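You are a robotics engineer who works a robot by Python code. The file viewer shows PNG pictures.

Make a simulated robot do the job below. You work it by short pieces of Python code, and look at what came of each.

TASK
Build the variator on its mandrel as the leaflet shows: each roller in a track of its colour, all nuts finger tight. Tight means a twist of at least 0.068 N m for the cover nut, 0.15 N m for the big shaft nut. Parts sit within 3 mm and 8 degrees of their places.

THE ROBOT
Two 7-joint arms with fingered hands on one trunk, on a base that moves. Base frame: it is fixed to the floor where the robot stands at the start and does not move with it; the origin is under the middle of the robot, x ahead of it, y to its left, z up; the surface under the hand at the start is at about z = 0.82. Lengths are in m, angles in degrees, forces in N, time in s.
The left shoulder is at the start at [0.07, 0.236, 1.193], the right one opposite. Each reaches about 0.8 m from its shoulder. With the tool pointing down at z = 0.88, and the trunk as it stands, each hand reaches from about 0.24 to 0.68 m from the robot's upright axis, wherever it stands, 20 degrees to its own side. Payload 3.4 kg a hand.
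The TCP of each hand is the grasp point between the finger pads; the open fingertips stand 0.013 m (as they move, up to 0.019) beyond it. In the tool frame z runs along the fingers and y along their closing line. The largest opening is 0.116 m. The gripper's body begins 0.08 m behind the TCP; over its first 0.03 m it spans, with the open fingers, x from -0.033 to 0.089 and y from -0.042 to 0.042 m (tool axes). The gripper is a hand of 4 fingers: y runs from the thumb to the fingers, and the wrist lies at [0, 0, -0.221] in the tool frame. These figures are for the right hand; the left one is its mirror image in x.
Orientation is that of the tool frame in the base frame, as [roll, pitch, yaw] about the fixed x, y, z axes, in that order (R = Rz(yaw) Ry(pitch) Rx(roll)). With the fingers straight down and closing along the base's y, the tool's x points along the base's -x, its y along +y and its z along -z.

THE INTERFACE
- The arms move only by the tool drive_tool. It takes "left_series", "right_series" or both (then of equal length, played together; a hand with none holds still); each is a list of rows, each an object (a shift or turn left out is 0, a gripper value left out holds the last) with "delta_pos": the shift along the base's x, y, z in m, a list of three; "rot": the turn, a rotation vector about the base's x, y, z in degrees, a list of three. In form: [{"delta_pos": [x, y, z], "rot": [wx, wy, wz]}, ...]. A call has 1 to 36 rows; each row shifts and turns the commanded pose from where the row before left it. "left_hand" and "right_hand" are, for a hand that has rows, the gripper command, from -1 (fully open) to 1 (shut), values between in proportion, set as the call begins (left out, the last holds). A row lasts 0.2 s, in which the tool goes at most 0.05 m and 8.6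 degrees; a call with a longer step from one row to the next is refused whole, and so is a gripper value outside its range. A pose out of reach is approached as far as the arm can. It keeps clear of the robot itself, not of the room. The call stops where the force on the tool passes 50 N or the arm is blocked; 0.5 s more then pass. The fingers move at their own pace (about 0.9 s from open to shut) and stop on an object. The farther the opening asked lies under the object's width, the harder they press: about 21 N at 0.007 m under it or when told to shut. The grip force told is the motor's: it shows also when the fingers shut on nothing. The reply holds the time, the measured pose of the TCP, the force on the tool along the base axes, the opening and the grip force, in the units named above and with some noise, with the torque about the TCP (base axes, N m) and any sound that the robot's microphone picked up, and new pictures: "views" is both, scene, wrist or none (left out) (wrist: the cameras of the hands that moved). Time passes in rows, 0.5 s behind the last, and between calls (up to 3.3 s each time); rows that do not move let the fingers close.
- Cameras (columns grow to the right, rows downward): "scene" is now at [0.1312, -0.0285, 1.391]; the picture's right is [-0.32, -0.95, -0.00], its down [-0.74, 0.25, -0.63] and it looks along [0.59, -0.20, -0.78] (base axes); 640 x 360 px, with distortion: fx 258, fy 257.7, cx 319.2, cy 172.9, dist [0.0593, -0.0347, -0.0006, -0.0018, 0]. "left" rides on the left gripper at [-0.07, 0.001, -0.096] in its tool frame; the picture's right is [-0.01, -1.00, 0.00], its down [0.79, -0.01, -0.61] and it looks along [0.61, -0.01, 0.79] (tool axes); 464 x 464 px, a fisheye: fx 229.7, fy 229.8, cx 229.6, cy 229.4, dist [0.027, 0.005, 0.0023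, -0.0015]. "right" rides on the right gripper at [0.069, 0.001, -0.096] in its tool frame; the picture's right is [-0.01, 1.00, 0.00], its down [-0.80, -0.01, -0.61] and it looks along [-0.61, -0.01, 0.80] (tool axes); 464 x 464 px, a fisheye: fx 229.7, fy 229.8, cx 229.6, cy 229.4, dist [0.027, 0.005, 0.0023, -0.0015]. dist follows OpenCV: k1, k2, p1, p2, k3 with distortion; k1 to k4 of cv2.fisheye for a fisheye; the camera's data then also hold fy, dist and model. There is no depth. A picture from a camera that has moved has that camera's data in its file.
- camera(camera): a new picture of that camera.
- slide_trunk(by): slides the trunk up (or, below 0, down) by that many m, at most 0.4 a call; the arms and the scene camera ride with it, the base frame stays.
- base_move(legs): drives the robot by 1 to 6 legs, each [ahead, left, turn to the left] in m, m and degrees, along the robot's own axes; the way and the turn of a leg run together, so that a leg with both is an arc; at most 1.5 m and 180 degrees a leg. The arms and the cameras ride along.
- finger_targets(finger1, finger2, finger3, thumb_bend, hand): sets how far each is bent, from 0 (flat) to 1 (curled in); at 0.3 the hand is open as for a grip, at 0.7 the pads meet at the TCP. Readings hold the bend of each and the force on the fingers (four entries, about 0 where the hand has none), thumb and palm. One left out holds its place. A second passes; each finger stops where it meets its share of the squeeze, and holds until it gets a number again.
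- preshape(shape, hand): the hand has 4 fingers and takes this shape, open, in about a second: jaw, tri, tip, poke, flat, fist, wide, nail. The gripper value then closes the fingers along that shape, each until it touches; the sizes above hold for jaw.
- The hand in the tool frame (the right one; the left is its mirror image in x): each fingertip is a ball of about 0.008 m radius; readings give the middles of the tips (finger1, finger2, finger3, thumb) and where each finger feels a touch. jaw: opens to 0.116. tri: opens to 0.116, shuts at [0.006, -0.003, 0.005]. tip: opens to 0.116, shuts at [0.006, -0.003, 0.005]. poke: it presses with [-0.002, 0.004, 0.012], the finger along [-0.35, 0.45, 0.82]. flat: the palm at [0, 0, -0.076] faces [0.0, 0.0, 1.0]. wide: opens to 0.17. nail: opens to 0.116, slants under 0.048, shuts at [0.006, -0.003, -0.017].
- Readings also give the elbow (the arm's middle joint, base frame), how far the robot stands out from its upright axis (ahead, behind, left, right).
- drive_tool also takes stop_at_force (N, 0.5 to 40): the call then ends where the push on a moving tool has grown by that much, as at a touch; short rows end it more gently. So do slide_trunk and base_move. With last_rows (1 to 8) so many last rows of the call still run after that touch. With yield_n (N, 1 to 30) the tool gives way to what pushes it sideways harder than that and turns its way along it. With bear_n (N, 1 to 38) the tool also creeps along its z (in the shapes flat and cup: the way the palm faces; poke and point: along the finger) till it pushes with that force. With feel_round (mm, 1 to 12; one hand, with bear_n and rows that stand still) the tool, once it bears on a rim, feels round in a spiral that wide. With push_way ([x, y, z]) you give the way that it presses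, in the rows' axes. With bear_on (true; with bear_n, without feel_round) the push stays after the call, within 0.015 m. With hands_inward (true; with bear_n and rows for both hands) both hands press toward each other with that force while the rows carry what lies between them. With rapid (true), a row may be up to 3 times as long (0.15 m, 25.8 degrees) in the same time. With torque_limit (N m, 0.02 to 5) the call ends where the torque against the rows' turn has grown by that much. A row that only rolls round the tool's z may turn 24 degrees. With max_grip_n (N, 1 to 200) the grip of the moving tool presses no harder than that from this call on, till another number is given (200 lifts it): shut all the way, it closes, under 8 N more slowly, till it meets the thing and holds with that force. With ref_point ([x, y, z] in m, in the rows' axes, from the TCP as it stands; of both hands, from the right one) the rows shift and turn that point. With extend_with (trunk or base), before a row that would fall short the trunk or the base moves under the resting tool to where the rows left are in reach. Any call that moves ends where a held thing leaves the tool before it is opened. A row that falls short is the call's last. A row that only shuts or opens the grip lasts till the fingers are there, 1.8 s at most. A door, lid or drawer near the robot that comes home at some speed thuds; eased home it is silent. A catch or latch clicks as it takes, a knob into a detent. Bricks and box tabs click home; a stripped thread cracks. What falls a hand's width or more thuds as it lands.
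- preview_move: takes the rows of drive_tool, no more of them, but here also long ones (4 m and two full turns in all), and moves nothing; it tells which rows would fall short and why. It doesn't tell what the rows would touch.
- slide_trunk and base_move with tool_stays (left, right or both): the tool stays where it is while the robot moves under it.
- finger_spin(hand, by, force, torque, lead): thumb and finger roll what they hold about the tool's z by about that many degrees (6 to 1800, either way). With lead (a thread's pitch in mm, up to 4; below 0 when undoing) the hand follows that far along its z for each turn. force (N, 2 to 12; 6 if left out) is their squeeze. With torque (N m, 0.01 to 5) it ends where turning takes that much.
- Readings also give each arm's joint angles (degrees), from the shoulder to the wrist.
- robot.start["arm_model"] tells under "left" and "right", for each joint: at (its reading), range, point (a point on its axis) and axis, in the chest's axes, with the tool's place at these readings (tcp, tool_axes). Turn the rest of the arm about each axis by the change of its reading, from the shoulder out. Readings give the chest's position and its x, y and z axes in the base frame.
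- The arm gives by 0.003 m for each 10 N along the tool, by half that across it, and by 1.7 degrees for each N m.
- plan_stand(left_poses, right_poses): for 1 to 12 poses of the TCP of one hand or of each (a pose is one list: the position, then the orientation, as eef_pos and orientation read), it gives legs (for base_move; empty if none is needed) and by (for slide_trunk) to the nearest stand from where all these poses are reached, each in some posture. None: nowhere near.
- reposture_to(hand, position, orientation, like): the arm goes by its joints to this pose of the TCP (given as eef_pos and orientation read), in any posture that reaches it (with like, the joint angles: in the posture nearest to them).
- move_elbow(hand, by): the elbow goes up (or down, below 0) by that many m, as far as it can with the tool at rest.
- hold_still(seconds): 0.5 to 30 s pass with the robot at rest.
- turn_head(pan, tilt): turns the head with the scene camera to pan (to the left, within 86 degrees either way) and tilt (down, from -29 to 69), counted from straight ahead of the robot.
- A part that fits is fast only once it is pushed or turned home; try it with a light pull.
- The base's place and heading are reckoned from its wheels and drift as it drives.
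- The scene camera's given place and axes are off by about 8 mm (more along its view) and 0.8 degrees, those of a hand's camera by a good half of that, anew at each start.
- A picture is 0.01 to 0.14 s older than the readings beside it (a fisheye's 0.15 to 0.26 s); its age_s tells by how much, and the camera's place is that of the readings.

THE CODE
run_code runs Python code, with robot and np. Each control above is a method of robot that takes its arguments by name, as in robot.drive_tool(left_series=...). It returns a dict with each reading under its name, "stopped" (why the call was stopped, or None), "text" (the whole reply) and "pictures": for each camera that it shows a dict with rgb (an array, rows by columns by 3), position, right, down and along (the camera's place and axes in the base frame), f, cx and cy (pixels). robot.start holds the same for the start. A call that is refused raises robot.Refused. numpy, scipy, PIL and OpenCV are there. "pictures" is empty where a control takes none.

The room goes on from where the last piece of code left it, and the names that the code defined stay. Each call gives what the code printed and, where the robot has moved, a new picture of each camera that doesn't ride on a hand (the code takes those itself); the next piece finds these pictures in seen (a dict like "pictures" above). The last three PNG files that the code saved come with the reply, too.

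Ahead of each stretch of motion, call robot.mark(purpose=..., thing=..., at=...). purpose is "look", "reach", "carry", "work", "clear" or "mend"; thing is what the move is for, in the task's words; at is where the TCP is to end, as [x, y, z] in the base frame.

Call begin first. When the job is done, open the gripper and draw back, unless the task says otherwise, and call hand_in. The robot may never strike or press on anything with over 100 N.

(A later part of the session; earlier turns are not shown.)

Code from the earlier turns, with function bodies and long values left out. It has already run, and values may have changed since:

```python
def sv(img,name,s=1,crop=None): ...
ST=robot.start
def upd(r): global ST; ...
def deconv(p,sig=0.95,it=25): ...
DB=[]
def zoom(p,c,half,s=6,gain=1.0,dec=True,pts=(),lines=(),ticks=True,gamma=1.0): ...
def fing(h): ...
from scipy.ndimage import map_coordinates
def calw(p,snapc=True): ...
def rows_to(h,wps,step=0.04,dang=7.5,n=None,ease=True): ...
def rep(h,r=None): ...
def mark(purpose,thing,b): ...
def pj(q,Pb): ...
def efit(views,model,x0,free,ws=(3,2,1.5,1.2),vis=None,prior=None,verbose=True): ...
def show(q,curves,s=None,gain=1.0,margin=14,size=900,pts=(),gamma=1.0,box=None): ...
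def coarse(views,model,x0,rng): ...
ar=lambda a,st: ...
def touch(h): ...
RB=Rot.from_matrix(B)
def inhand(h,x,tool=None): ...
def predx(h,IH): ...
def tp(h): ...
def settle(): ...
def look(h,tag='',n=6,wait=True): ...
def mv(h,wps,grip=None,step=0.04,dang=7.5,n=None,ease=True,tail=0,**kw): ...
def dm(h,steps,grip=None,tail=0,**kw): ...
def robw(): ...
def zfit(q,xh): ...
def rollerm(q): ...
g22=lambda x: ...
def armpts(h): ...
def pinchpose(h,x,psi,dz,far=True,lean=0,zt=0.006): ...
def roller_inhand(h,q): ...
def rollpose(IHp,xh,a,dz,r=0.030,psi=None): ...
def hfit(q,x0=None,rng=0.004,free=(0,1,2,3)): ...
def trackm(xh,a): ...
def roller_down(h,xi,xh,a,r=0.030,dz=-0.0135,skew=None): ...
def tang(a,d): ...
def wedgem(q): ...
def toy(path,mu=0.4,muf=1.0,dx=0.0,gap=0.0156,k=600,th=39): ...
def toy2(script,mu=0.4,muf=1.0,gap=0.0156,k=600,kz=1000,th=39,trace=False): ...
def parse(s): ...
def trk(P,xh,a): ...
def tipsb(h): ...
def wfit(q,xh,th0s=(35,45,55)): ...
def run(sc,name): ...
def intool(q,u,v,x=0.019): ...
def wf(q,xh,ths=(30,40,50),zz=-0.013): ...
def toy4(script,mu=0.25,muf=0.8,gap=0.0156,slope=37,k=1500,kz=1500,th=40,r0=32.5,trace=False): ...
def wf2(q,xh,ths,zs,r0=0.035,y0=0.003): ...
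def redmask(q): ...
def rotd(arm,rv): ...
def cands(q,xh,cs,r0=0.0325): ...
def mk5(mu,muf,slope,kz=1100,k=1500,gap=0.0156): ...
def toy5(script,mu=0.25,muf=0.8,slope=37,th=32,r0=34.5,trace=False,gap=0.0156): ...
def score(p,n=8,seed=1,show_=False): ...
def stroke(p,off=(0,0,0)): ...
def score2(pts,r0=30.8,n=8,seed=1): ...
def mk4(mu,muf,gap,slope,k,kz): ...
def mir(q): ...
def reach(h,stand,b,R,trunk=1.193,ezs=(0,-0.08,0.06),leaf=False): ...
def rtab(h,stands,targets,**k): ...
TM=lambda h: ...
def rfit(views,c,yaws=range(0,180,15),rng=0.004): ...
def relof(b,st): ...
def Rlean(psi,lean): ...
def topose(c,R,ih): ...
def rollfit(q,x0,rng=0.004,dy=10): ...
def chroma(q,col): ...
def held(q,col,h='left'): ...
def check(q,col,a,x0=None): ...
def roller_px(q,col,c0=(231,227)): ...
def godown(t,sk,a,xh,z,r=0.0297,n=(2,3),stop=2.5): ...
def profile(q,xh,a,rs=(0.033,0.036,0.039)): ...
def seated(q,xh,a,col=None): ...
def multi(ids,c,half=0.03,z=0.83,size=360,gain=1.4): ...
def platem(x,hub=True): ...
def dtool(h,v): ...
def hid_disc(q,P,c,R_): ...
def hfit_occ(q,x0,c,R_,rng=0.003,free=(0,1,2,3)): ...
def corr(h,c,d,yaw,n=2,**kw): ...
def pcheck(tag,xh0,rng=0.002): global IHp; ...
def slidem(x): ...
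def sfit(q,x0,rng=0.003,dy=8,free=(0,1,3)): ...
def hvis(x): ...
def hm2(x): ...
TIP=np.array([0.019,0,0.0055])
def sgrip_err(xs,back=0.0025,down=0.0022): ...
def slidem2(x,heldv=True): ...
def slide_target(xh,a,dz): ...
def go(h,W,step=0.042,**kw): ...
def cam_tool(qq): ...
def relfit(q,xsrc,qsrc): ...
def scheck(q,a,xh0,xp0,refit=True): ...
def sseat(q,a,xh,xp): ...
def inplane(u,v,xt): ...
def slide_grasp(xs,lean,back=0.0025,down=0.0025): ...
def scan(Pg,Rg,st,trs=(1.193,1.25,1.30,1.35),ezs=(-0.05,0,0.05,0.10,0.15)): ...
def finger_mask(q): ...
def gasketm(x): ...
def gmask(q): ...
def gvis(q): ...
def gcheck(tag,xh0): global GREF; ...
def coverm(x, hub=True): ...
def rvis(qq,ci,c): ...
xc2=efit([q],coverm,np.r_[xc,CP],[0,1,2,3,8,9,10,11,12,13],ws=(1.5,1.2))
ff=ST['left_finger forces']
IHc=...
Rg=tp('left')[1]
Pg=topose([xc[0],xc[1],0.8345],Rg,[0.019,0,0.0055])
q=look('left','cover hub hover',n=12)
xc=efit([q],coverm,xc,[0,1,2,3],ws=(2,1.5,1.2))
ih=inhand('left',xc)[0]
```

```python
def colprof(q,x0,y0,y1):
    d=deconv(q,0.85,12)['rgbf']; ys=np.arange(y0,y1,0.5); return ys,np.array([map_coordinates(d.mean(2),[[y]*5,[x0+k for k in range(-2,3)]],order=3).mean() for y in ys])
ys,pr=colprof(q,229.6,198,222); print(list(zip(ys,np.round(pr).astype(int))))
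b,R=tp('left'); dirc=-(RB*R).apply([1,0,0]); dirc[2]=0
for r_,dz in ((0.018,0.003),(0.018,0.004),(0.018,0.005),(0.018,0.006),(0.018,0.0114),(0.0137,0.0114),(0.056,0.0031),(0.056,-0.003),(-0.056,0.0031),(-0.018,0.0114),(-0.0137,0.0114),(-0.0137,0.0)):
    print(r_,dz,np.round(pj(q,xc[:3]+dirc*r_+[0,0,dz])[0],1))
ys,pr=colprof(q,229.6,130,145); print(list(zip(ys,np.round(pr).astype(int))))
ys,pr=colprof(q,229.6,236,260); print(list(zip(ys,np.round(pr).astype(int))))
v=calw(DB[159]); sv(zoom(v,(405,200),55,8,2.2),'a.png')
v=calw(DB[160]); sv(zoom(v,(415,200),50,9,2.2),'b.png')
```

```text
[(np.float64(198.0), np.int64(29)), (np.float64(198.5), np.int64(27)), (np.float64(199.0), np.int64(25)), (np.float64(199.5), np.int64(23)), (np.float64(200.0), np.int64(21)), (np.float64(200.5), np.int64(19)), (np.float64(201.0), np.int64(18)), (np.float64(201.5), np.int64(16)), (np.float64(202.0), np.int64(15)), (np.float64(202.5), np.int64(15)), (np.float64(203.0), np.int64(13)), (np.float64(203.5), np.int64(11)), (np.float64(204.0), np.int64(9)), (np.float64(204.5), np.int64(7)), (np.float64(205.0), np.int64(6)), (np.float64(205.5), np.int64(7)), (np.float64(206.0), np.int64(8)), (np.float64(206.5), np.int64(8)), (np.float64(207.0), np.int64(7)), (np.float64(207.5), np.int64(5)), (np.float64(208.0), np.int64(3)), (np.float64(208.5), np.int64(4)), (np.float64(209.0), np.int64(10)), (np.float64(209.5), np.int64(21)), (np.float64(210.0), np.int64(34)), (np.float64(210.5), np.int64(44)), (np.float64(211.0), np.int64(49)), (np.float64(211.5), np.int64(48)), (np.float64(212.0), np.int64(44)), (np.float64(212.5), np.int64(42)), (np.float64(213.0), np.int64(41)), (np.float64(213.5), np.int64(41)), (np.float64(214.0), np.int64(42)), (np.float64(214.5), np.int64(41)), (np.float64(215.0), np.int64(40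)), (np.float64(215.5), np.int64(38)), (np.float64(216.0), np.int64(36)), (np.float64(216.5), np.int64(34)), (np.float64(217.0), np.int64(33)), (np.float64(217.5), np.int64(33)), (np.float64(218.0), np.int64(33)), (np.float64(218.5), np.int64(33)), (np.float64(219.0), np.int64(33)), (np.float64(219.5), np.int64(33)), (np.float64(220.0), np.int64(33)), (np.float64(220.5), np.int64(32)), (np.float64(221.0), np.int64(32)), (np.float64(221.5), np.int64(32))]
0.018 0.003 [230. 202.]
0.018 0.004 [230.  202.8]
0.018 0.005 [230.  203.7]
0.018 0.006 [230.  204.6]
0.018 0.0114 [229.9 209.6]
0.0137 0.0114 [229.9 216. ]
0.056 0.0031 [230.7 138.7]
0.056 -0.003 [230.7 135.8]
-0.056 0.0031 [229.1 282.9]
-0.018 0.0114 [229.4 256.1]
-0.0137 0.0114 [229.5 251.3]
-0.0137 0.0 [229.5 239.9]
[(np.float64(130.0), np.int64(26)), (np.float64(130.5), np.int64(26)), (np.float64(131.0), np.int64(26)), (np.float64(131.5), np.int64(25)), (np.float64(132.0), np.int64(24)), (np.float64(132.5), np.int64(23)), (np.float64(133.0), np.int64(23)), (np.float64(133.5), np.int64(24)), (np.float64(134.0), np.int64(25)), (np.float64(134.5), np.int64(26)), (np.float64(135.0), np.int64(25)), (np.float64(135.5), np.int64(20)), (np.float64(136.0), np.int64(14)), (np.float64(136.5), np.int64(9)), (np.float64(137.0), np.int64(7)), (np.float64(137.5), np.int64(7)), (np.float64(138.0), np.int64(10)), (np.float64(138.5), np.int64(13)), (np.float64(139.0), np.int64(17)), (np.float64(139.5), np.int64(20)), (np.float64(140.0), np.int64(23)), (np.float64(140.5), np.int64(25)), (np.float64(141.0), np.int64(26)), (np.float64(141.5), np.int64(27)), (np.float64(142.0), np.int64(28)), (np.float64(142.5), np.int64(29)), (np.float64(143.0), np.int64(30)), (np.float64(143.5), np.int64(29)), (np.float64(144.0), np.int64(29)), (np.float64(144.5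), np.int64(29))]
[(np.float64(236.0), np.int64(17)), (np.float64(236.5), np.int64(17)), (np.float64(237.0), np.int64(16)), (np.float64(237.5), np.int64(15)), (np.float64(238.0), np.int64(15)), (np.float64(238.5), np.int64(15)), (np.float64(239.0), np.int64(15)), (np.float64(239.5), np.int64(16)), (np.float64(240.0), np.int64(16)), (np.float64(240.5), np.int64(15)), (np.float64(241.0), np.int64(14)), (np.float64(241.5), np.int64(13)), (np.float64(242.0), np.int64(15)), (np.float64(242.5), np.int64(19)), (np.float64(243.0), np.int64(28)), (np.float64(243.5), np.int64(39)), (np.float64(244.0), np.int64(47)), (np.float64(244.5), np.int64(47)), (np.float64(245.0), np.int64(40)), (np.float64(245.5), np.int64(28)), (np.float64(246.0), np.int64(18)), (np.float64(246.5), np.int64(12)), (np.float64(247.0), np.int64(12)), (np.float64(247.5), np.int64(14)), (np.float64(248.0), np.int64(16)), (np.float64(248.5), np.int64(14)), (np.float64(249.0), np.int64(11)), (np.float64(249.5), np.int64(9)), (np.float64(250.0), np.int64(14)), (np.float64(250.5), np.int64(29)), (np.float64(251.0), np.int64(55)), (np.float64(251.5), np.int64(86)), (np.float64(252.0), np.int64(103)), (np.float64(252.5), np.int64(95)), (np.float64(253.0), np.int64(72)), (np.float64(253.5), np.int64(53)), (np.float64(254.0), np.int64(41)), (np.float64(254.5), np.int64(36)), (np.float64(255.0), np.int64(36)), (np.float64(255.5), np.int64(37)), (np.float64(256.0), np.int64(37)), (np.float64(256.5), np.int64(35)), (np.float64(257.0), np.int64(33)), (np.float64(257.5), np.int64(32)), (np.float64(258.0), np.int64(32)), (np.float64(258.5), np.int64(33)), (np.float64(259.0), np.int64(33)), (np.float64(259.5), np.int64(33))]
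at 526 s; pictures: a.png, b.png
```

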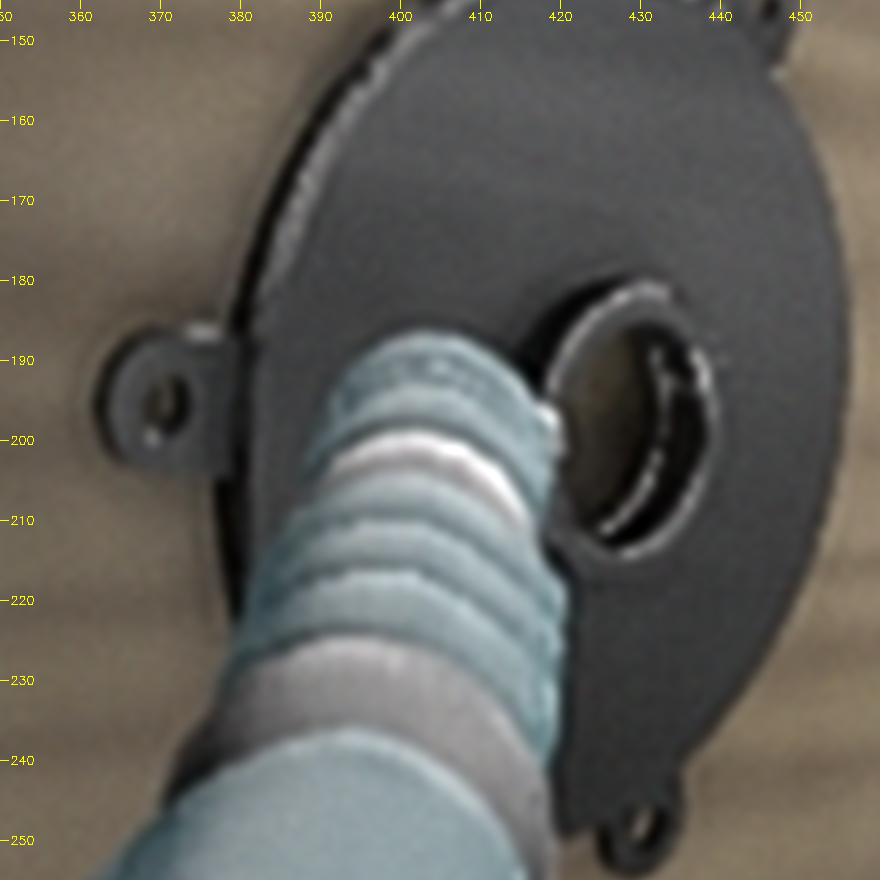

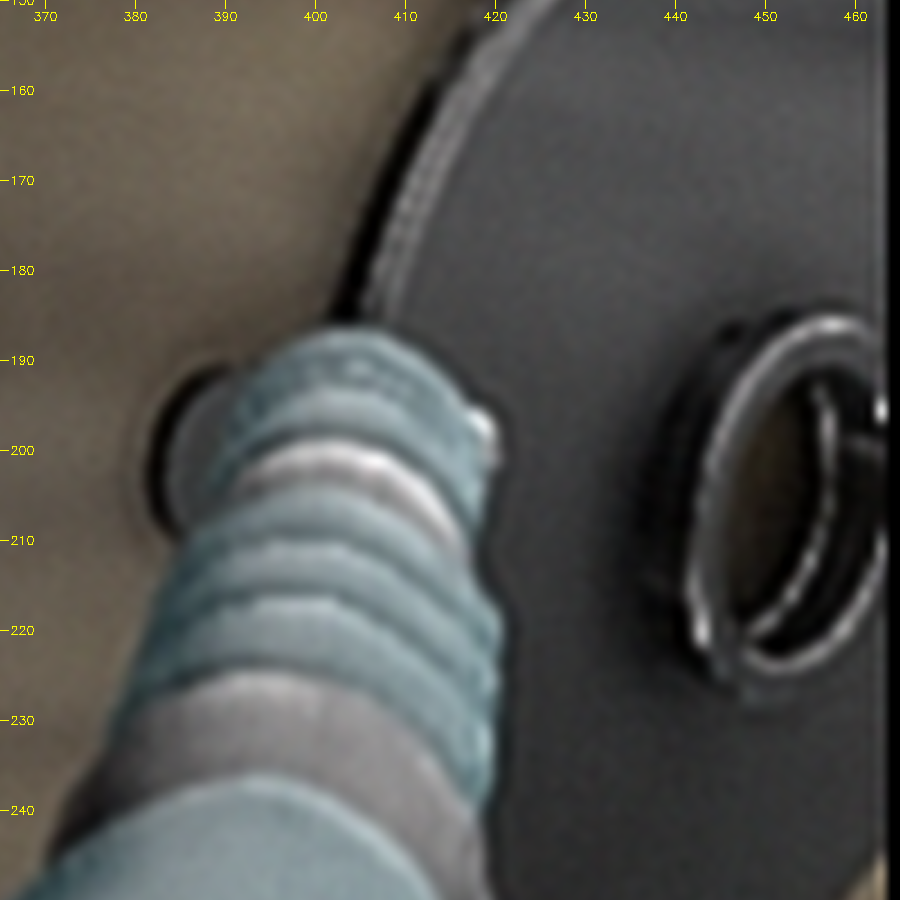

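```python
CP=[0.056,0.065,0.0081,0.0034,0.0180,0.0137,0.0031,0.0114]
b,R=tp('left'); ih=inhand('left',xc)[0]
mark('mend','cover',[xc[0],xc[1],0.831])
r=dm('left',[(dtool('left',[ih[0]*0.3,0,-0.002]),0,1),(dtool('left',[ih[0]*0.65,ih[1]*0.7,0]),0,3)],grip=-0.36,max_grip_n=200)
q=look('left','cover again',n=12); fing('left')
xc=efit([q],coverm,xc,[0,1,2,3],ws=(2,1.5,1.2)); ih=inhand('left',xc)[0]; print(np.round(ih*1e3,1))
```

```text
left t=527.5 at [0.7514 0.1859 0.8455] yaw -178.8 tilt [ 0.1 -0. ] F [-1.   0.3 -1.1] M [ 0.01  0.01 -0.03] w 0.1153 g 0.0 j [  81   96 -105   85  -87   66  104]
  >> stops so far: 1
left wide w 0.1152 bend [0.31, 0.3, 0.3, 0.3] tips [[-0.019, 0.0641, 0.0052], [0.019, 0.0648, 0.0049], [0.0189, -0.0654, 0.0055], [-0.0189, -0.0665, 0.0051]] ff [0.0, 0.0, 0.0, 0.0, 0.0, 0.1]
fit [0.7526, 0.1861, 0.8234, 91.1991, 0.0, 0.0] n 284 med px 0.19 sd [0.1, 0.09, 0.18, 0.1]
[ 0.3 -0.7 21.8]
at 528 s; pictures: scene
```

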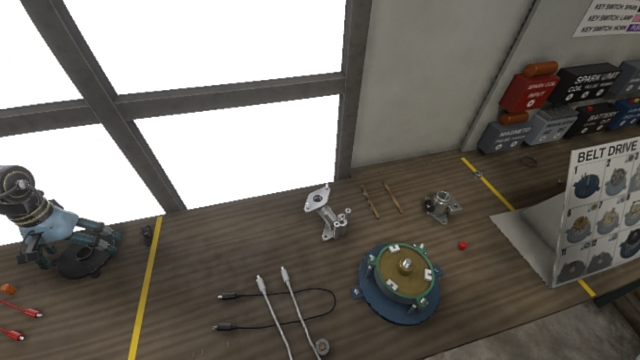

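```python
r=dm('left',[(dtool('left',[0.0001,-0.0004,0.0135]),0,3)],stop_at_force=6)
r=dm('left',[([0,0,0],0,3)],bear_n=14); fing('left'); touch('left')
r=dm('left',[([0,0,0],0,5)],grip=0.05,max_grip_n=10,bear_n=14); fing('left'); touch('left')
q=look('left','cover grip 2',n=12); fing('left'); touch('left')
xc=efit([q],coverm,xc,[0,1,2,3],ws=(2,1.5,1.2)); IHc=inhand('left',xc); print(np.round(IHc[0]*1e3,1))
sv(show(q,coverm(xc),size=900,gain=2.0,margin=25),'a.png')
```

```text
left t=529.2 at [0.7524 0.1858 0.8317] yaw -178.8 tilt [ 0.1 -0. ] F [ 0.7  0.3 -0.1] M [-0.02 -0.01 -0.06] w 0.1152 g 0.0 j [  79   95 -106   84  -86   64  104]
  >> stops so far: 1
left t=530.4 at [0.7535 0.1849 0.8312] yaw -178.7 tilt [ 0.5 -0. ] F [ 0.2  1.9 13.7] M [-0.03  0.02  0.  ] w 0.1158 g 0.1 j [  79   95 -106   84  -86   63  104]
  >> stops so far: 1
left wide w 0.1158 bend [0.3, 0.3, 0.29, 0.27] tips [[-0.0192, 0.0664, 0.0051], [0.0191, 0.0654, 0.0049], [0.0191, -0.0673, 0.005], [-0.0182, -0.0667, 0.0055]] ff [3.5, 3.3, 3.3, 0.0, 3.3, 0.0]
touch [[-0.0194, 0.066, 0.0107], [0.0188, 0.0659, 0.0115], [0.0188, -0.067, 0.011], [-0.0184, -0.0671, 0.0102]] meanF [0.38 1.23 9.17]
left t=531.7 at [0.7531 0.1839 0.8312] yaw -178.9 tilt [0.4 0.1] F [-0.1  1.7 15.6] M [ 0.09  0.05 -0.03] w 0.0950 g 9.9 j [  79   95 -106   83  -86   63  104]
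  >> stops so far: 1
left wide w 0.095 bend [0.36, 0.36, 0.36, 0.38] tips [[-0.0187, 0.0571, 0.0042], [0.0187, 0.0582, 0.0038], [0.0195, -0.0566, 0.0051], [-0.0191, -0.0568, 0.0038]] ff [10.3, 9.6, 9.3, 0.0, 11.8, 0.1]
touch [[-0.0172, 0.0536, 0.0074], [0.016, 0.0545, 0.0059], [0.0176, -0.055, 0.0071], [-0.0176, -0.0525, 0.0067]] meanF [-0.01  0.24 13.67]
left wide w 0.095 bend [0.36, 0.36, 0.36, 0.38] tips [[-0.0187, 0.0571, 0.0042], [0.0187, 0.0582, 0.0038], [0.0195, -0.0566, 0.0051], [-0.0191, -0.0568, 0.0038]] ff [10.3, 9.7, 9.1, 0.1, 11.7, 0.1]
touch [[-0.0182, 0.0539, 0.0061], [0.017, 0.0547, 0.0065], [0.017, -0.0543, 0.0071], [-0.0166, -0.0524, 0.0071]] meanF [-0.1   0.17 15.22]
fit [0.7527, 0.1851, 0.8241, 91.7573, 0.0, 0.0] n 173 med px 0.27 sd [0.15, 0.13, 0.3, 0.2]
[-0.4 -1.2  7.1]
at 532 s; pictures: scene, a.png
```

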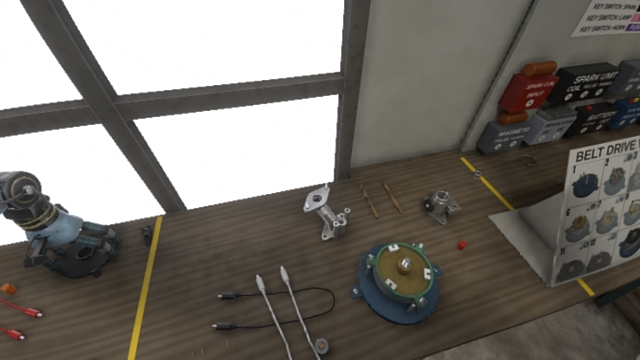

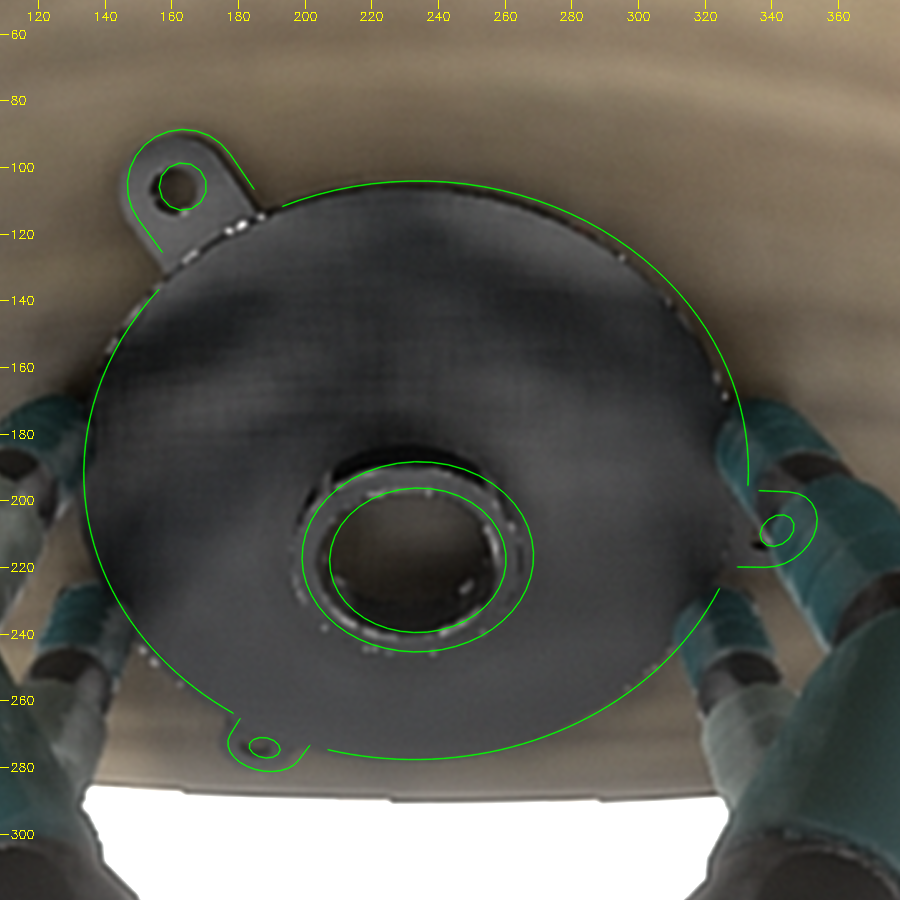

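```python
xc=efit([q],coverm,coarse([q],coverm,np.r_[xc[:3],91.2,0,0],{0:ar(0.002,0.0005),1:ar(0.003,0.0005)}),[0,1,2,3],ws=(2,1.5,1.2)); IHc=inhand('left',xc); print(np.round(IHc[0]*1e3,1))
mark('carry','cover',[0.513,-0.482,0.90])
r=dm('left',[([0,0,0.008],0,3),([0,0,0.010],0,2)])
q=look('left','cover lifted',n=12); fing('left'); touch('left')
x=efit([q],coverm,coarse([q],coverm,predx('left',IHc),{0:ar(0.002,0.001),1:ar(0.002,0.001),2:ar(0.002,0.001)}),[0,1,2,3,4,5],ws=(2,1.5,1.2)); IHc=inhand('left',x); print(np.round(IHc[0]*1e3,1))
sv(show(q,coverm(x),size=900,gain=2.0,margin=25),'a.png')
```

```text
fit [0.754, 0.1832, 0.8233, 91.2406, 0.0, 0.0] n 263 med px 0.17 sd [0.09, 0.09, 0.18, 0.11]
[0.9 0.7 7.9]
left t=534.1 at [0.7531 0.1864 0.8433] yaw -178.8 tilt [ 0.3 -0. ] F [-0.9 -0.   0. ] M [-0.01 -0.   -0.03] w 0.0788 g 0.0 j [  79   96 -104   85  -87   65  104] STOP: stopped in row 5 (left hand): the held thing left the tool; the commanded pose is now the measured one
  >> stops so far: 1
left wide w 0.0794 bend [0.42, 0.42, 0.42, 0.43] tips [[-0.0188, 0.048, 0.0042], [0.0195, 0.0493, 0.0035], [0.0192, -0.0489, 0.005], [-0.0182, -0.0481, 0.0045]] ff [0.0, 0.0, 0.0, 0.0, 0.1, 0.0]
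touch None meanF [-0.24 -0.23 -0.05]
fit [0.7528, 0.1855, 0.8382, 90.9818, -0.844, -0.6556] n 126 med px 0.24 sd [0.15, 0.15, 0.39, 0.25, 0.49, 0.39]
[-0.4  0.9  5.1]
at 535 s; pictures: scene, a.png
```

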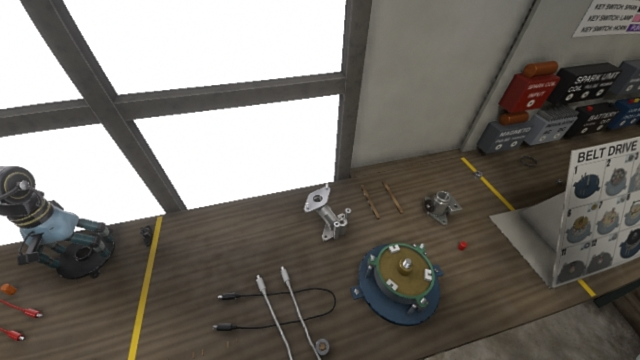

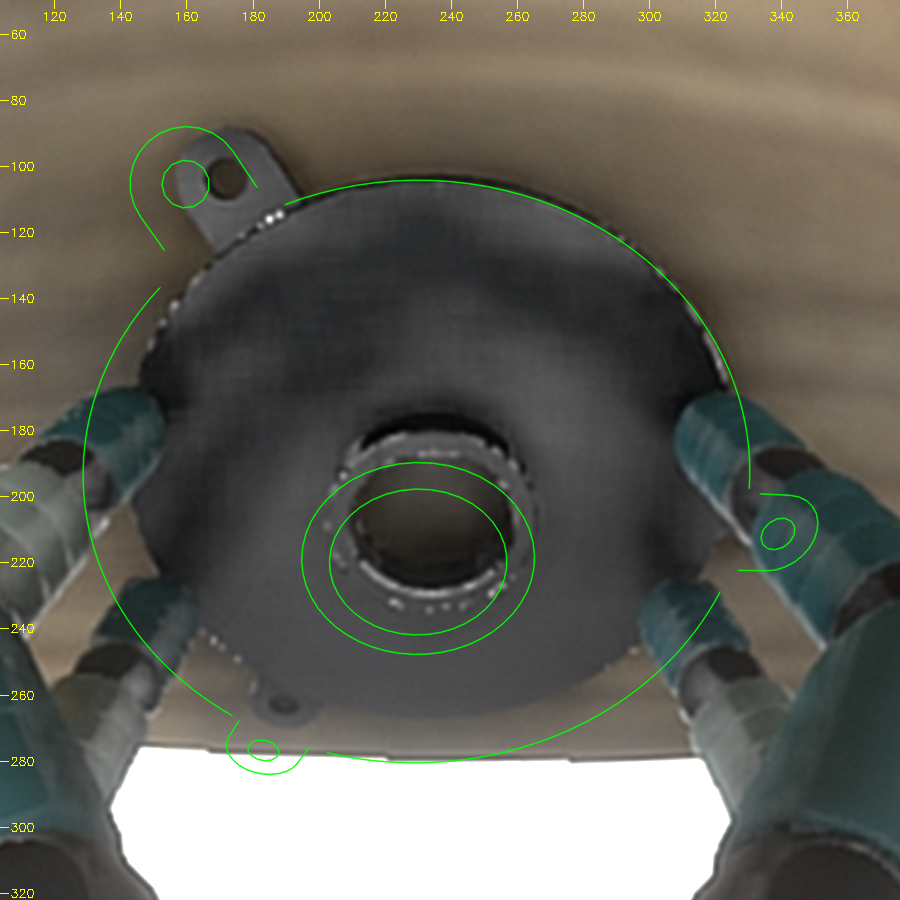

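```python
xc=efit([q],coverm,coarse([q],coverm,np.r_[0.7535,0.1855,0.8238,91.2,0,0],{0:ar(0.003,0.001),1:ar(0.003,0.001)}),[0,1,2,3],ws=(2,1.5,1.2))
mark('mend','cover',[xc[0]-0.019,xc[1],0.838])
r=upd(robot.preshape(hand='left',shape='nail')); print(r['text'])
def gv(w): return float(1-2*w/0.116)
r=dm('left',[(dtool('left',[0,0,-0.004]),0,1),([0,0,0],0,2)],grip=gv(0.044),max_grip_n=200); print(r['text'])
q=look('left','nail open',n=12); fing('left')
sv(q['rgb'],'a.png',2); sv(zoom(q,(231,215),(100,60),6,2.0),'b.png')
```

```text
fit [0.7545, 0.1878, 0.8235, 90.8676, 0.0, 0.0] n 251 med px 0.23 sd [0.09, 0.11, 0.21, 0.13]
t: 535.5
left_eef_pos: [0.7642, 0.0116, 0.8433]
left_orientation: [-180.0, -0.3, -11.7]
left_contact_force: [-0.1, 0.4, 0.2]
left_moment: [0.0, 0.02, -0.02]
left_width: 0.1141
left_gripper_force: 0.0
left_shape: nail
left_bend: [0.31, 0.31, 0.31, 0.31]
left_finger forces: [0.1, 0.0, 0.0, 0.0, 0.0, 0.0]
left_fingertips: [[-0.0181, 0.0643, 0.0045], [0.0187, 0.0646, 0.0058], [0.0187, -0.0652, 0.0047], [-0.0181, -0.0649, 0.0047]]
left_joint angles: [79.4, 96.3, -104.1, 85.1, -86.6, 65.3, 104.1]
left_elbow: [0.4993, 0.1057, 1.1883]
right_eef_pos: [0.1291, -0.7043, 1.0616]
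right_orientation: [-179.7, 0.1, -172.1]
right_contact_force: [0.4, 0.3, 0.0]
right_moment: [0.0, 0.04, -0.02]
right_width: 0.0099
right_gripper_force: 0.1
right_shape: fingers
right_bend: [0.85, 0.0, 0.12, 0.56]
right_finger forces: [0.0, 0.0, 0.0, 0.1, 0.1, 0.0]
right_fingertips: [[0.019, -0.013, -0.0147], [-0.0191, 0.0915, -0.0105], [-0.0187, -0.0825, -0.0039], [0.0183, -0.0283, 0.0043]]
right_joint angles: [-43.5, 72.8, 69.6, 141.0, -78.7, 115.0, 82.9]
right_elbow: [-0.1461, -0.6808, 1.148]
trunk travel left (down, up): [-0.702, 0.238]
robot x, y, heading: [0.1304, -0.2565, -38.1]
stands out: [0.39, 0.263, 0.677, 0.573]
chest position: [0.1351, -0.257, 1.1961]
chest axes: [[0.7888, -0.6146, -0.0011], [0.6146, 0.7888, -0.0005], [0.0012, -0.0002, 1.0]]
head pan, tilt: [10.1, 45.0]
stops so far: 1
left t=536.8 at [0.7531 0.1864 0.8473] yaw -178.8 tilt [ 0.3 -0. ] F [-0.1 -0.3  0.7] M [ 0.03 -0.02  0.04] w 0.0533 g 8.7 j [  80   96 -104   85  -87   66  104]
  >> stops so far: 1
t: 536.8
left_eef_pos: [0.7644, 0.01, 0.8468]
left_orientation: [-180.0, -0.3, -11.7]
left_contact_force: [-0.2, -0.3, 0.7]
left_mean force: [-0.1, 0.11, 0.15]
left_moment: [0.02, -0.03, 0.04]
left_width: 0.0533
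left_gripper_force: 8.7
left_shape: nail
left_bend: [0.56, 0.56, 0.56, 0.48]
left_finger forces: [0.1, 0.0, 0.0, 0.0, 0.0, 0.0]
left_fingertips: [[-0.0192, 0.0299, -0.0097], [0.0191, 0.0301, -0.0098], [0.0189, -0.0302, -0.0094], [-0.0184, -0.0316, -0.0102]]
left_joint angles: [79.6, 96.4, -103.5, 85.3, -86.7, 66.1, 104.2]
left_elbow: [0.4992, 0.1091, 1.188]
right_eef_pos: [0.1291, -0.7043, 1.0616]
right_orientation: [-179.7, 0.1, -172.1]
right_contact_force: [0.3, -0.5, 0.1]
right_mean force: [0.29, -0.3, -0.16]
right_moment: [0.02, -0.05, -0.01]
right_width: 0.0099
right_gripper_force: 0.1
right_shape: fingers
right_bend: [0.85, 0.0, 0.12, 0.56]
right_finger forces: [0.0, 0.1, 0.1, 0.0, 0.0, 0.1]
right_fingertips: [[0.019, -0.013, -0.0147], [-0.0191, 0.0915, -0.0105], [-0.0187, -0.0825, -0.0039], [0.0183, -0.0283, 0.0043]]
right_joint angles: [-43.5, 72.8, 69.6, 141.0, -78.7, 115.0, 82.9]
right_elbow: [-0.1461, -0.6808, 1.148]
left joints allow a turn about the tool's z of: [270.0, -60.0]
trunk travel left (down, up): [-0.702, 0.238]
robot x, y, heading: [0.1304, -0.2565, -38.1]
stands out: [0.392, 0.263, 0.677, 0.573]
chest position: [0.135, -0.257, 1.1961]
chest axes: [[0.7888, -0.6146, -0.0011], [0.6146, 0.7888, -0.0005], [0.0012, -0.0003, 1.0]]
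head pan, tilt: [10.1, 45.0]
stops so far: 1
left nail w 0.0276 bend [0.64, 0.63, 0.64, 0.48] tips [[-0.0189, 0.0237, -0.0161], [0.0188, 0.023, -0.0158], [0.0187, -0.0228, -0.0169], [-0.0182, -0.0244, -0.0159]] ff [0.0, 0.0, 0.1, 0.0, 0.1, 0.1]
at 537 s; pictures: scene, a.png, b.png
```

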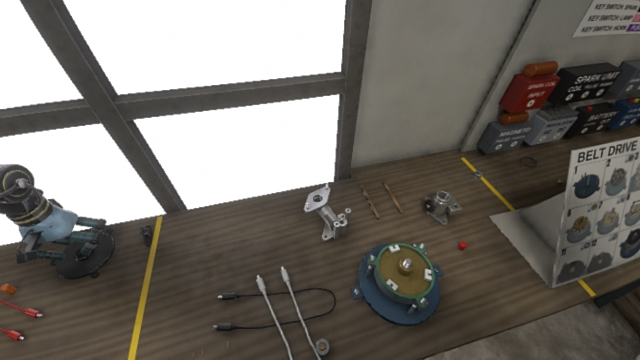

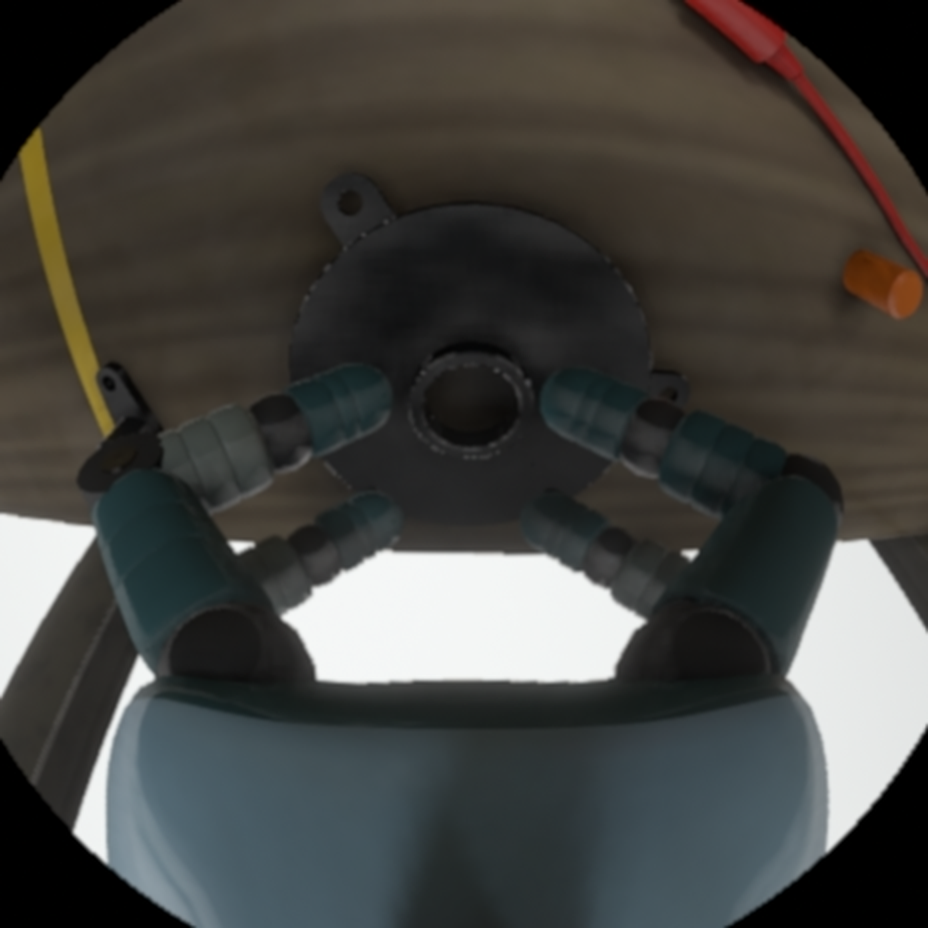

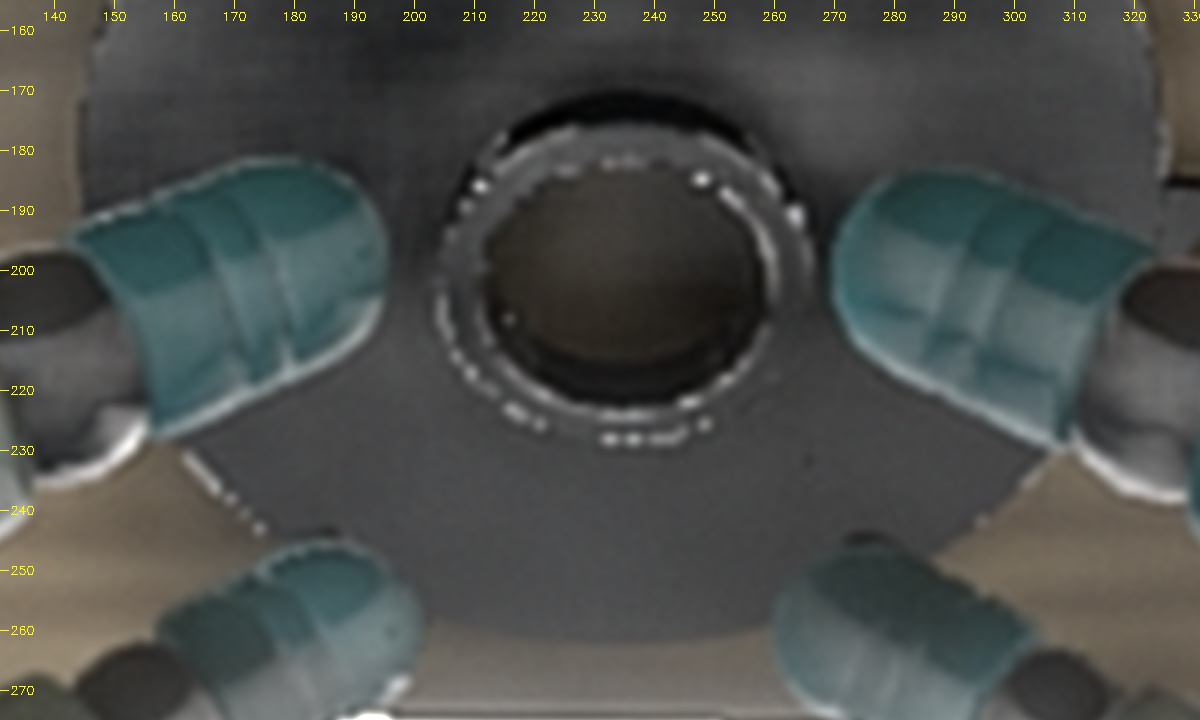

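```python
xc=efit([q],coverm,xc,[0,1,2,3],ws=(2,1.5,1.2)); ih=inhand('left',xc)[0]; print(np.round(ih*1e3,1))
r=dm('left',[(dtool('left',[(ih[0]-0.019)*0.95,ih[1]*0.8,0.008]),0,4)],grip=gv(0.058))
q=look('left','nail over hub',n=12); fing('left')
xc=efit([q],coverm,xc,[0,1,2,3],ws=(2,1.5,1.2)); ih=inhand('left',xc)[0]; print(np.round(ih*1e3,1))
sv(zoom(q,(231,235),(100,60),6,2.0),'b.png')
```

```text
fit [0.7539, 0.1878, 0.8233, 91.0655, 0.0, 0.0] n 250 med px 0.25 sd [0.09, 0.1, 0.22, 0.11]
[ 0.4 -2.2 23.7]
left t=538.7 at [0.7358 0.187  0.839 ] yaw -178.8 tilt [ 0.3 -0. ] F [-0.3  0.5  0.4] M [-0.01 -0.01 -0.02] w 0.0580 g 0.1 j [  78   99 -104   89  -88   64  105]
  >> stops so far: 1
left nail w 0.058 bend [0.51, 0.51, 0.51, 0.48] tips [[-0.0185, 0.0361, -0.0085], [0.019, 0.0358, -0.0082], [0.0194, -0.0368, -0.0077], [-0.0192, -0.0368, -0.0067]] ff [0.1, 0.0, 0.0, 0.0, 0.1, 0.0]
fit [0.7538, 0.1873, 0.8239, 91.1481, 0.0, 0.0] n 259 med px 0.21 sd [0.17, 0.12, 0.25, 0.13]
[18.2  0.  15.3]
at 539 s; pictures: scene, b.png
```

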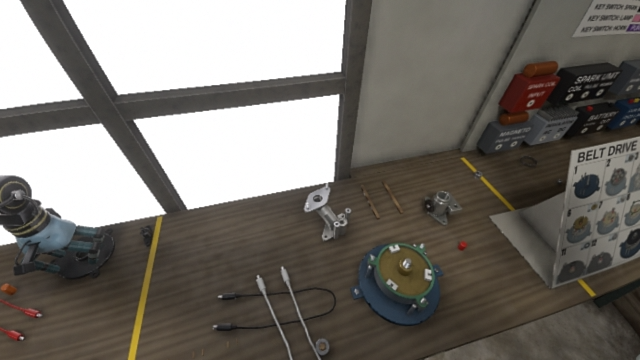

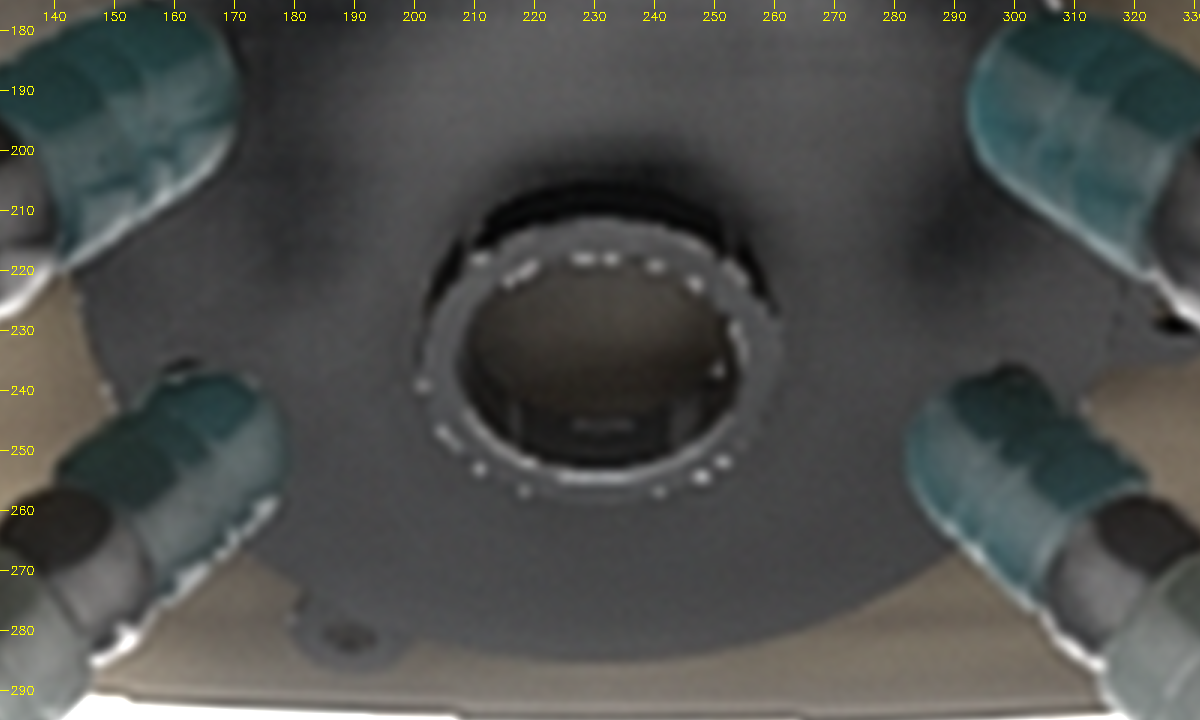

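```python
r=dm('left',[(dtool('left',[-0.0004,0,0.003]),0,2),([0,0,0],0,1)],grip=gv(0.048)); fing('left')
q=look('left','nail 48',n=12); fing('left')
xc=efit([q],coverm,xc,[0,1,2,3],ws=(2,1.5,1.2)); ih=inhand('left',xc)[0]; print(np.round(ih*1e3,1))
sv(zoom(q,(231,235),(100,60),6,2.0),'b.png')
```

```text
left t=540.2 at [0.7352 0.1869 0.8361] yaw -178.8 tilt [ 0.2 -0. ] F [-0.1  0.1  0.6] M [-0.02  0.    0.  ] w 0.0477 g 0.1 j [  78   99 -104   89  -87   64  105]
  >> stops so far: 1
left nail w 0.0477 bend [0.58, 0.58, 0.58, 0.48] tips [[-0.0189, 0.0288, -0.0138], [0.0208, 0.0285, -0.014], [0.0195, -0.0278, -0.0151], [-0.0188, -0.0274, -0.014]] ff [0.1, 0.1, 0.0, 0.0, 0.1, 0.0]
left nail w 0.0478 bend [0.58, 0.58, 0.58, 0.48] tips [[-0.0189, 0.0288, -0.0138], [0.0208, 0.0285, -0.014], [0.0195, -0.0278, -0.0151], [-0.0188, -0.0274, -0.014]] ff [0.0, 0.1, 0.1, 0.0, 0.0, 0.2]
fit [0.7536, 0.1871, 0.8239, 90.9982, 0.0, 0.0] n 257 med px 0.22 sd [0.16, 0.11, 0.21, 0.13]
[18.3  0.4 12.7]
at 541 s; pictures: scene, b.png
```

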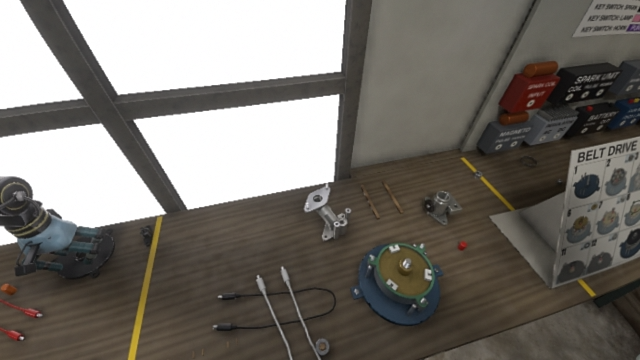

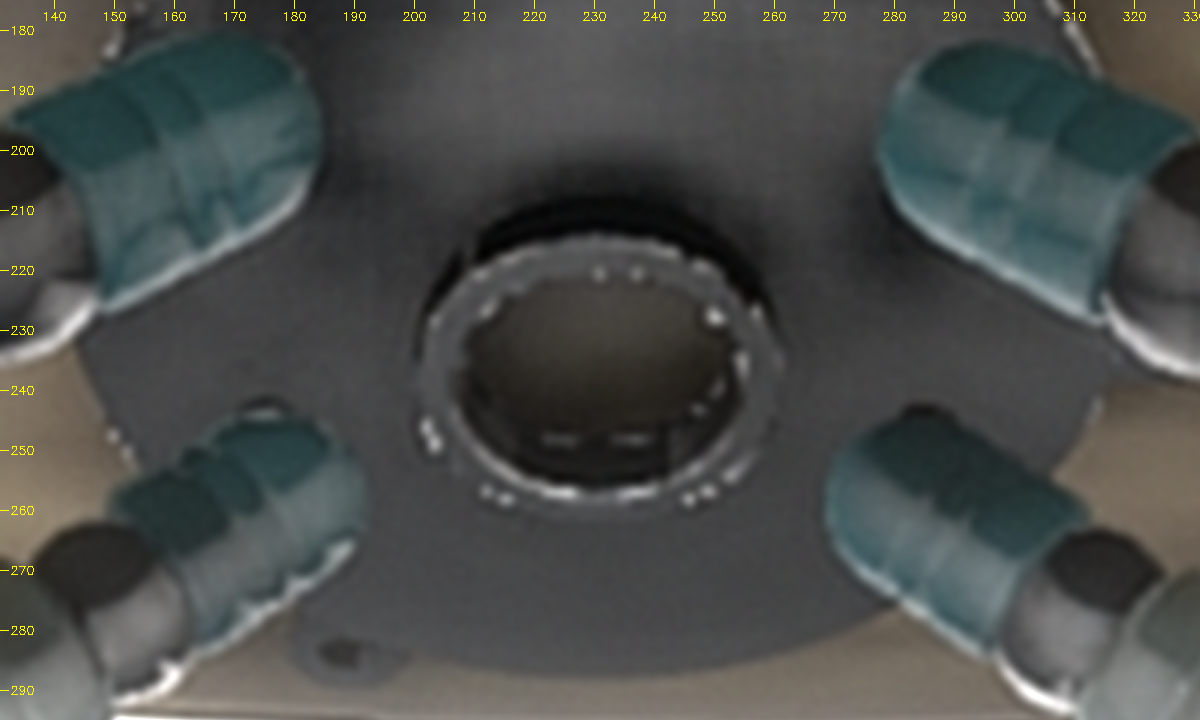

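```python
r=dm('left',[(dtool('left',[-0.0005,0.0002,0.009]),0,2),([0,0,-0.008],0,5)],stop_at_force=3); fing('left'); touch('left')
r=dm('left',[([0,0,0],0,3)],bear_n=6); fing('left'); touch('left')
q=look('left','nail down',n=12); fing('left'); touch('left')
xc=efit([q],coverm,xc,[0,1,2,3],ws=(2,1.5,1.2)); ih=inhand('left',xc)[0]; print(np.round(ih*1e3,1))
sv(zoom(q,(231,245),(100,60),6,2.0),'b.png')
```

```text
left t=542.6 at [0.7332 0.1867 0.8242] yaw -178.8 tilt [ 0.2 -0. ] F [ 0.5 -0.1  0.3] M [-0.   -0.03 -0.01] w 0.0467 g 0.0 j [  77   98 -106   88  -87   61  105] STOP: stopped in row 7 (left hand): the force on the tool changed by as much as was asked; the commanded pose now lies on the row's line, as far along as the tool got
  >> stops so far: 1
left nail w 0.0467 bend [0.58, 0.58, 0.58, 0.48] tips [[-0.0189, 0.0288, -0.0138], [0.0189, 0.0279, -0.0144], [0.0195, -0.0278, -0.0151], [-0.0188, -0.0274, -0.014]] ff [0.1, 0.0, 0.1, 0.1, 0.0, 0.1]
touch None meanF None
left t=543.9 at [0.7331 0.1863 0.8239] yaw -178.8 tilt [ 0.2 -0.1] F [0.6 0.4 6. ] M [0.05 0.   0.01] w 0.0467 g 0.1 j [  76   98 -106   88  -87   61  105]
  >> stops so far: 1
left nail w 0.0467 bend [0.58, 0.58, 0.58, 0.48] tips [[-0.0192, 0.0276, -0.0142], [0.0189, 0.0279, -0.0144], [0.0195, -0.0278, -0.0151], [-0.0188, -0.0274, -0.014]] ff [0.7, 1.7, 1.4, 0.1, 2.6, 0.0]
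touch [[-0.0213, 0.0285, -0.0036], [0.0181, 0.0287, -0.0032], [0.018, -0.0285, -0.0042], [-0.0202, -0.0277, -0.0044]] meanF [ 0.52 -0.11  4.62]
left nail w 0.0476 bend [0.58, 0.58, 0.58, 0.48] tips [[-0.0192, 0.0276, -0.0142], [0.0189, 0.0279, -0.0144], [0.0195, -0.0278, -0.0151], [-0.0188, -0.0274, -0.014]] ff [1.6, 1.6, 1.2, 0.0, 2.0, 0.0]
touch [[-0.0198, 0.0279, -0.0037], [0.0186, 0.0292, -0.0037], [0.0187, -0.0278, -0.0045], [-0.0199, -0.028, -0.0043]] meanF [ 0.84 -0.41  6.66]
fit [0.753, 0.1881, 0.8249, 91.0142, 0.0, 0.0] n 257 med px 0.24 sd [0.14, 0.11, 0.18, 0.12]
[19.9 -1.5 -1. ]
at 544 s; pictures: scene, b.png
```

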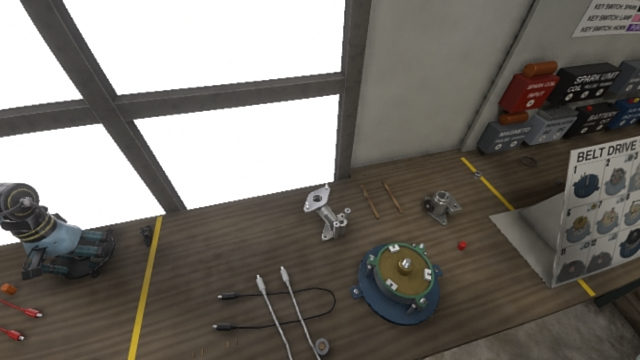

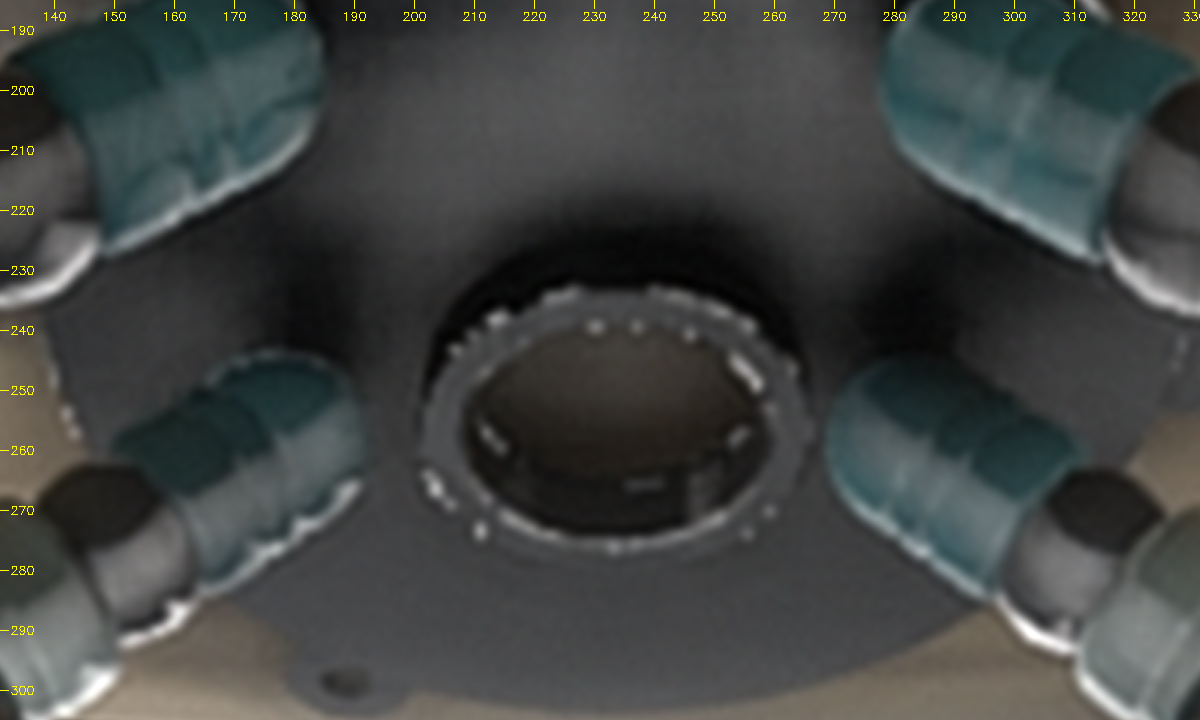

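```python
xc=np.r_[0.7536,0.1873,0.8238,91.0,0,0]
LAM=-55
def tippose(T,psi,lean): 
    R=Rlean(psi,lean); return topose(T,R,TIP),R
st=robw()
Tg=np.r_[xc[:2],0.8355]; Tp=np.r_[0.5124,-0.4812,0.904]
for nm,(T,ps) in (('pick',(Tg,31)),('place',(Tp,-120)),('place0',(Tp,0))):
    P,R=tippose(T,ps,LAM); o=reach('left',st,P,R); print(nm,np.round(P,3),None if o is None else (round(o[0],1),np.round(o[1]).tolist(),o[3]))
b,R=tp('left')
W1=[(b+[0,0,0.04],R),tippose([0.72,0.175,0.90],130,-15),tippose([0.725,0.175,0.90],80,-35),tippose(Tg+[0,0,0.03],31,LAM)]
W2=[tippose(Tg,31,LAM),tippose([0.745,0.17,0.93],22,LAM),tippose([0.735,0.05,0.95],-15,LAM),tippose([0.725,-0.14,0.96],-48,LAM),tippose([0.61,-0.36,0.97],-90,LAM),tippose(Tp+[0,0,0.05],-120,LAM),tippose(Tp,-120,LAM)]
def pvl(h,W,step=0.06,dang=14):
    rows=rows_to(h,W,step,dang,None,False); r=robot.preview_move(**{h+'_series':rows[:36]}); print(len(rows),'rows:',' / '.join(l for l in r['text'].split('\n') if 'fingertips' not in l)); return r
pvl('left',W1,0.04,8); pvl('left',W1+W2,0.07,16);
```

```text
pick [0.759 0.191 0.854] (np.float64(-14.8), [-15.0, 108.0, -46.0, 118.0, -179.0, 58.0, 56.0], 0.06)
place [ 0.509 -0.487  0.923] (np.float64(38.2), [72.0, 30.0, -95.0, 101.0, -74.0, 31.0, -132.0], -0.08)
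place0 [ 0.519 -0.481  0.923] (np.float64(-0.5), [73.0, -21.0, -105.0, 82.0, -147.0, 116.0, 36.0], -0.08)
21 rows: left hand would fall short: row 20, 21 (row 20: joint 5 at its end (1 is at the shoulder); short by 0.003 m and 3.0 degrees; another posture of the arm reaches the last pose; with extend_with the robot looks for a place from which the rows are in reach)
24 rows: left hand would fall short: row 11, 12, 13, 14, 15, 16, 17, 18, 19, 20, 21, 22, 23, 24 (row 11: joint 5 at its end (1 is at the shoulder); short by 0.035 m and 10.0 degrees; another posture of the arm reaches the last pose; with extend_with the robot looks for a place from which the rows are in reach)
at 544 s; pictures: scene
```

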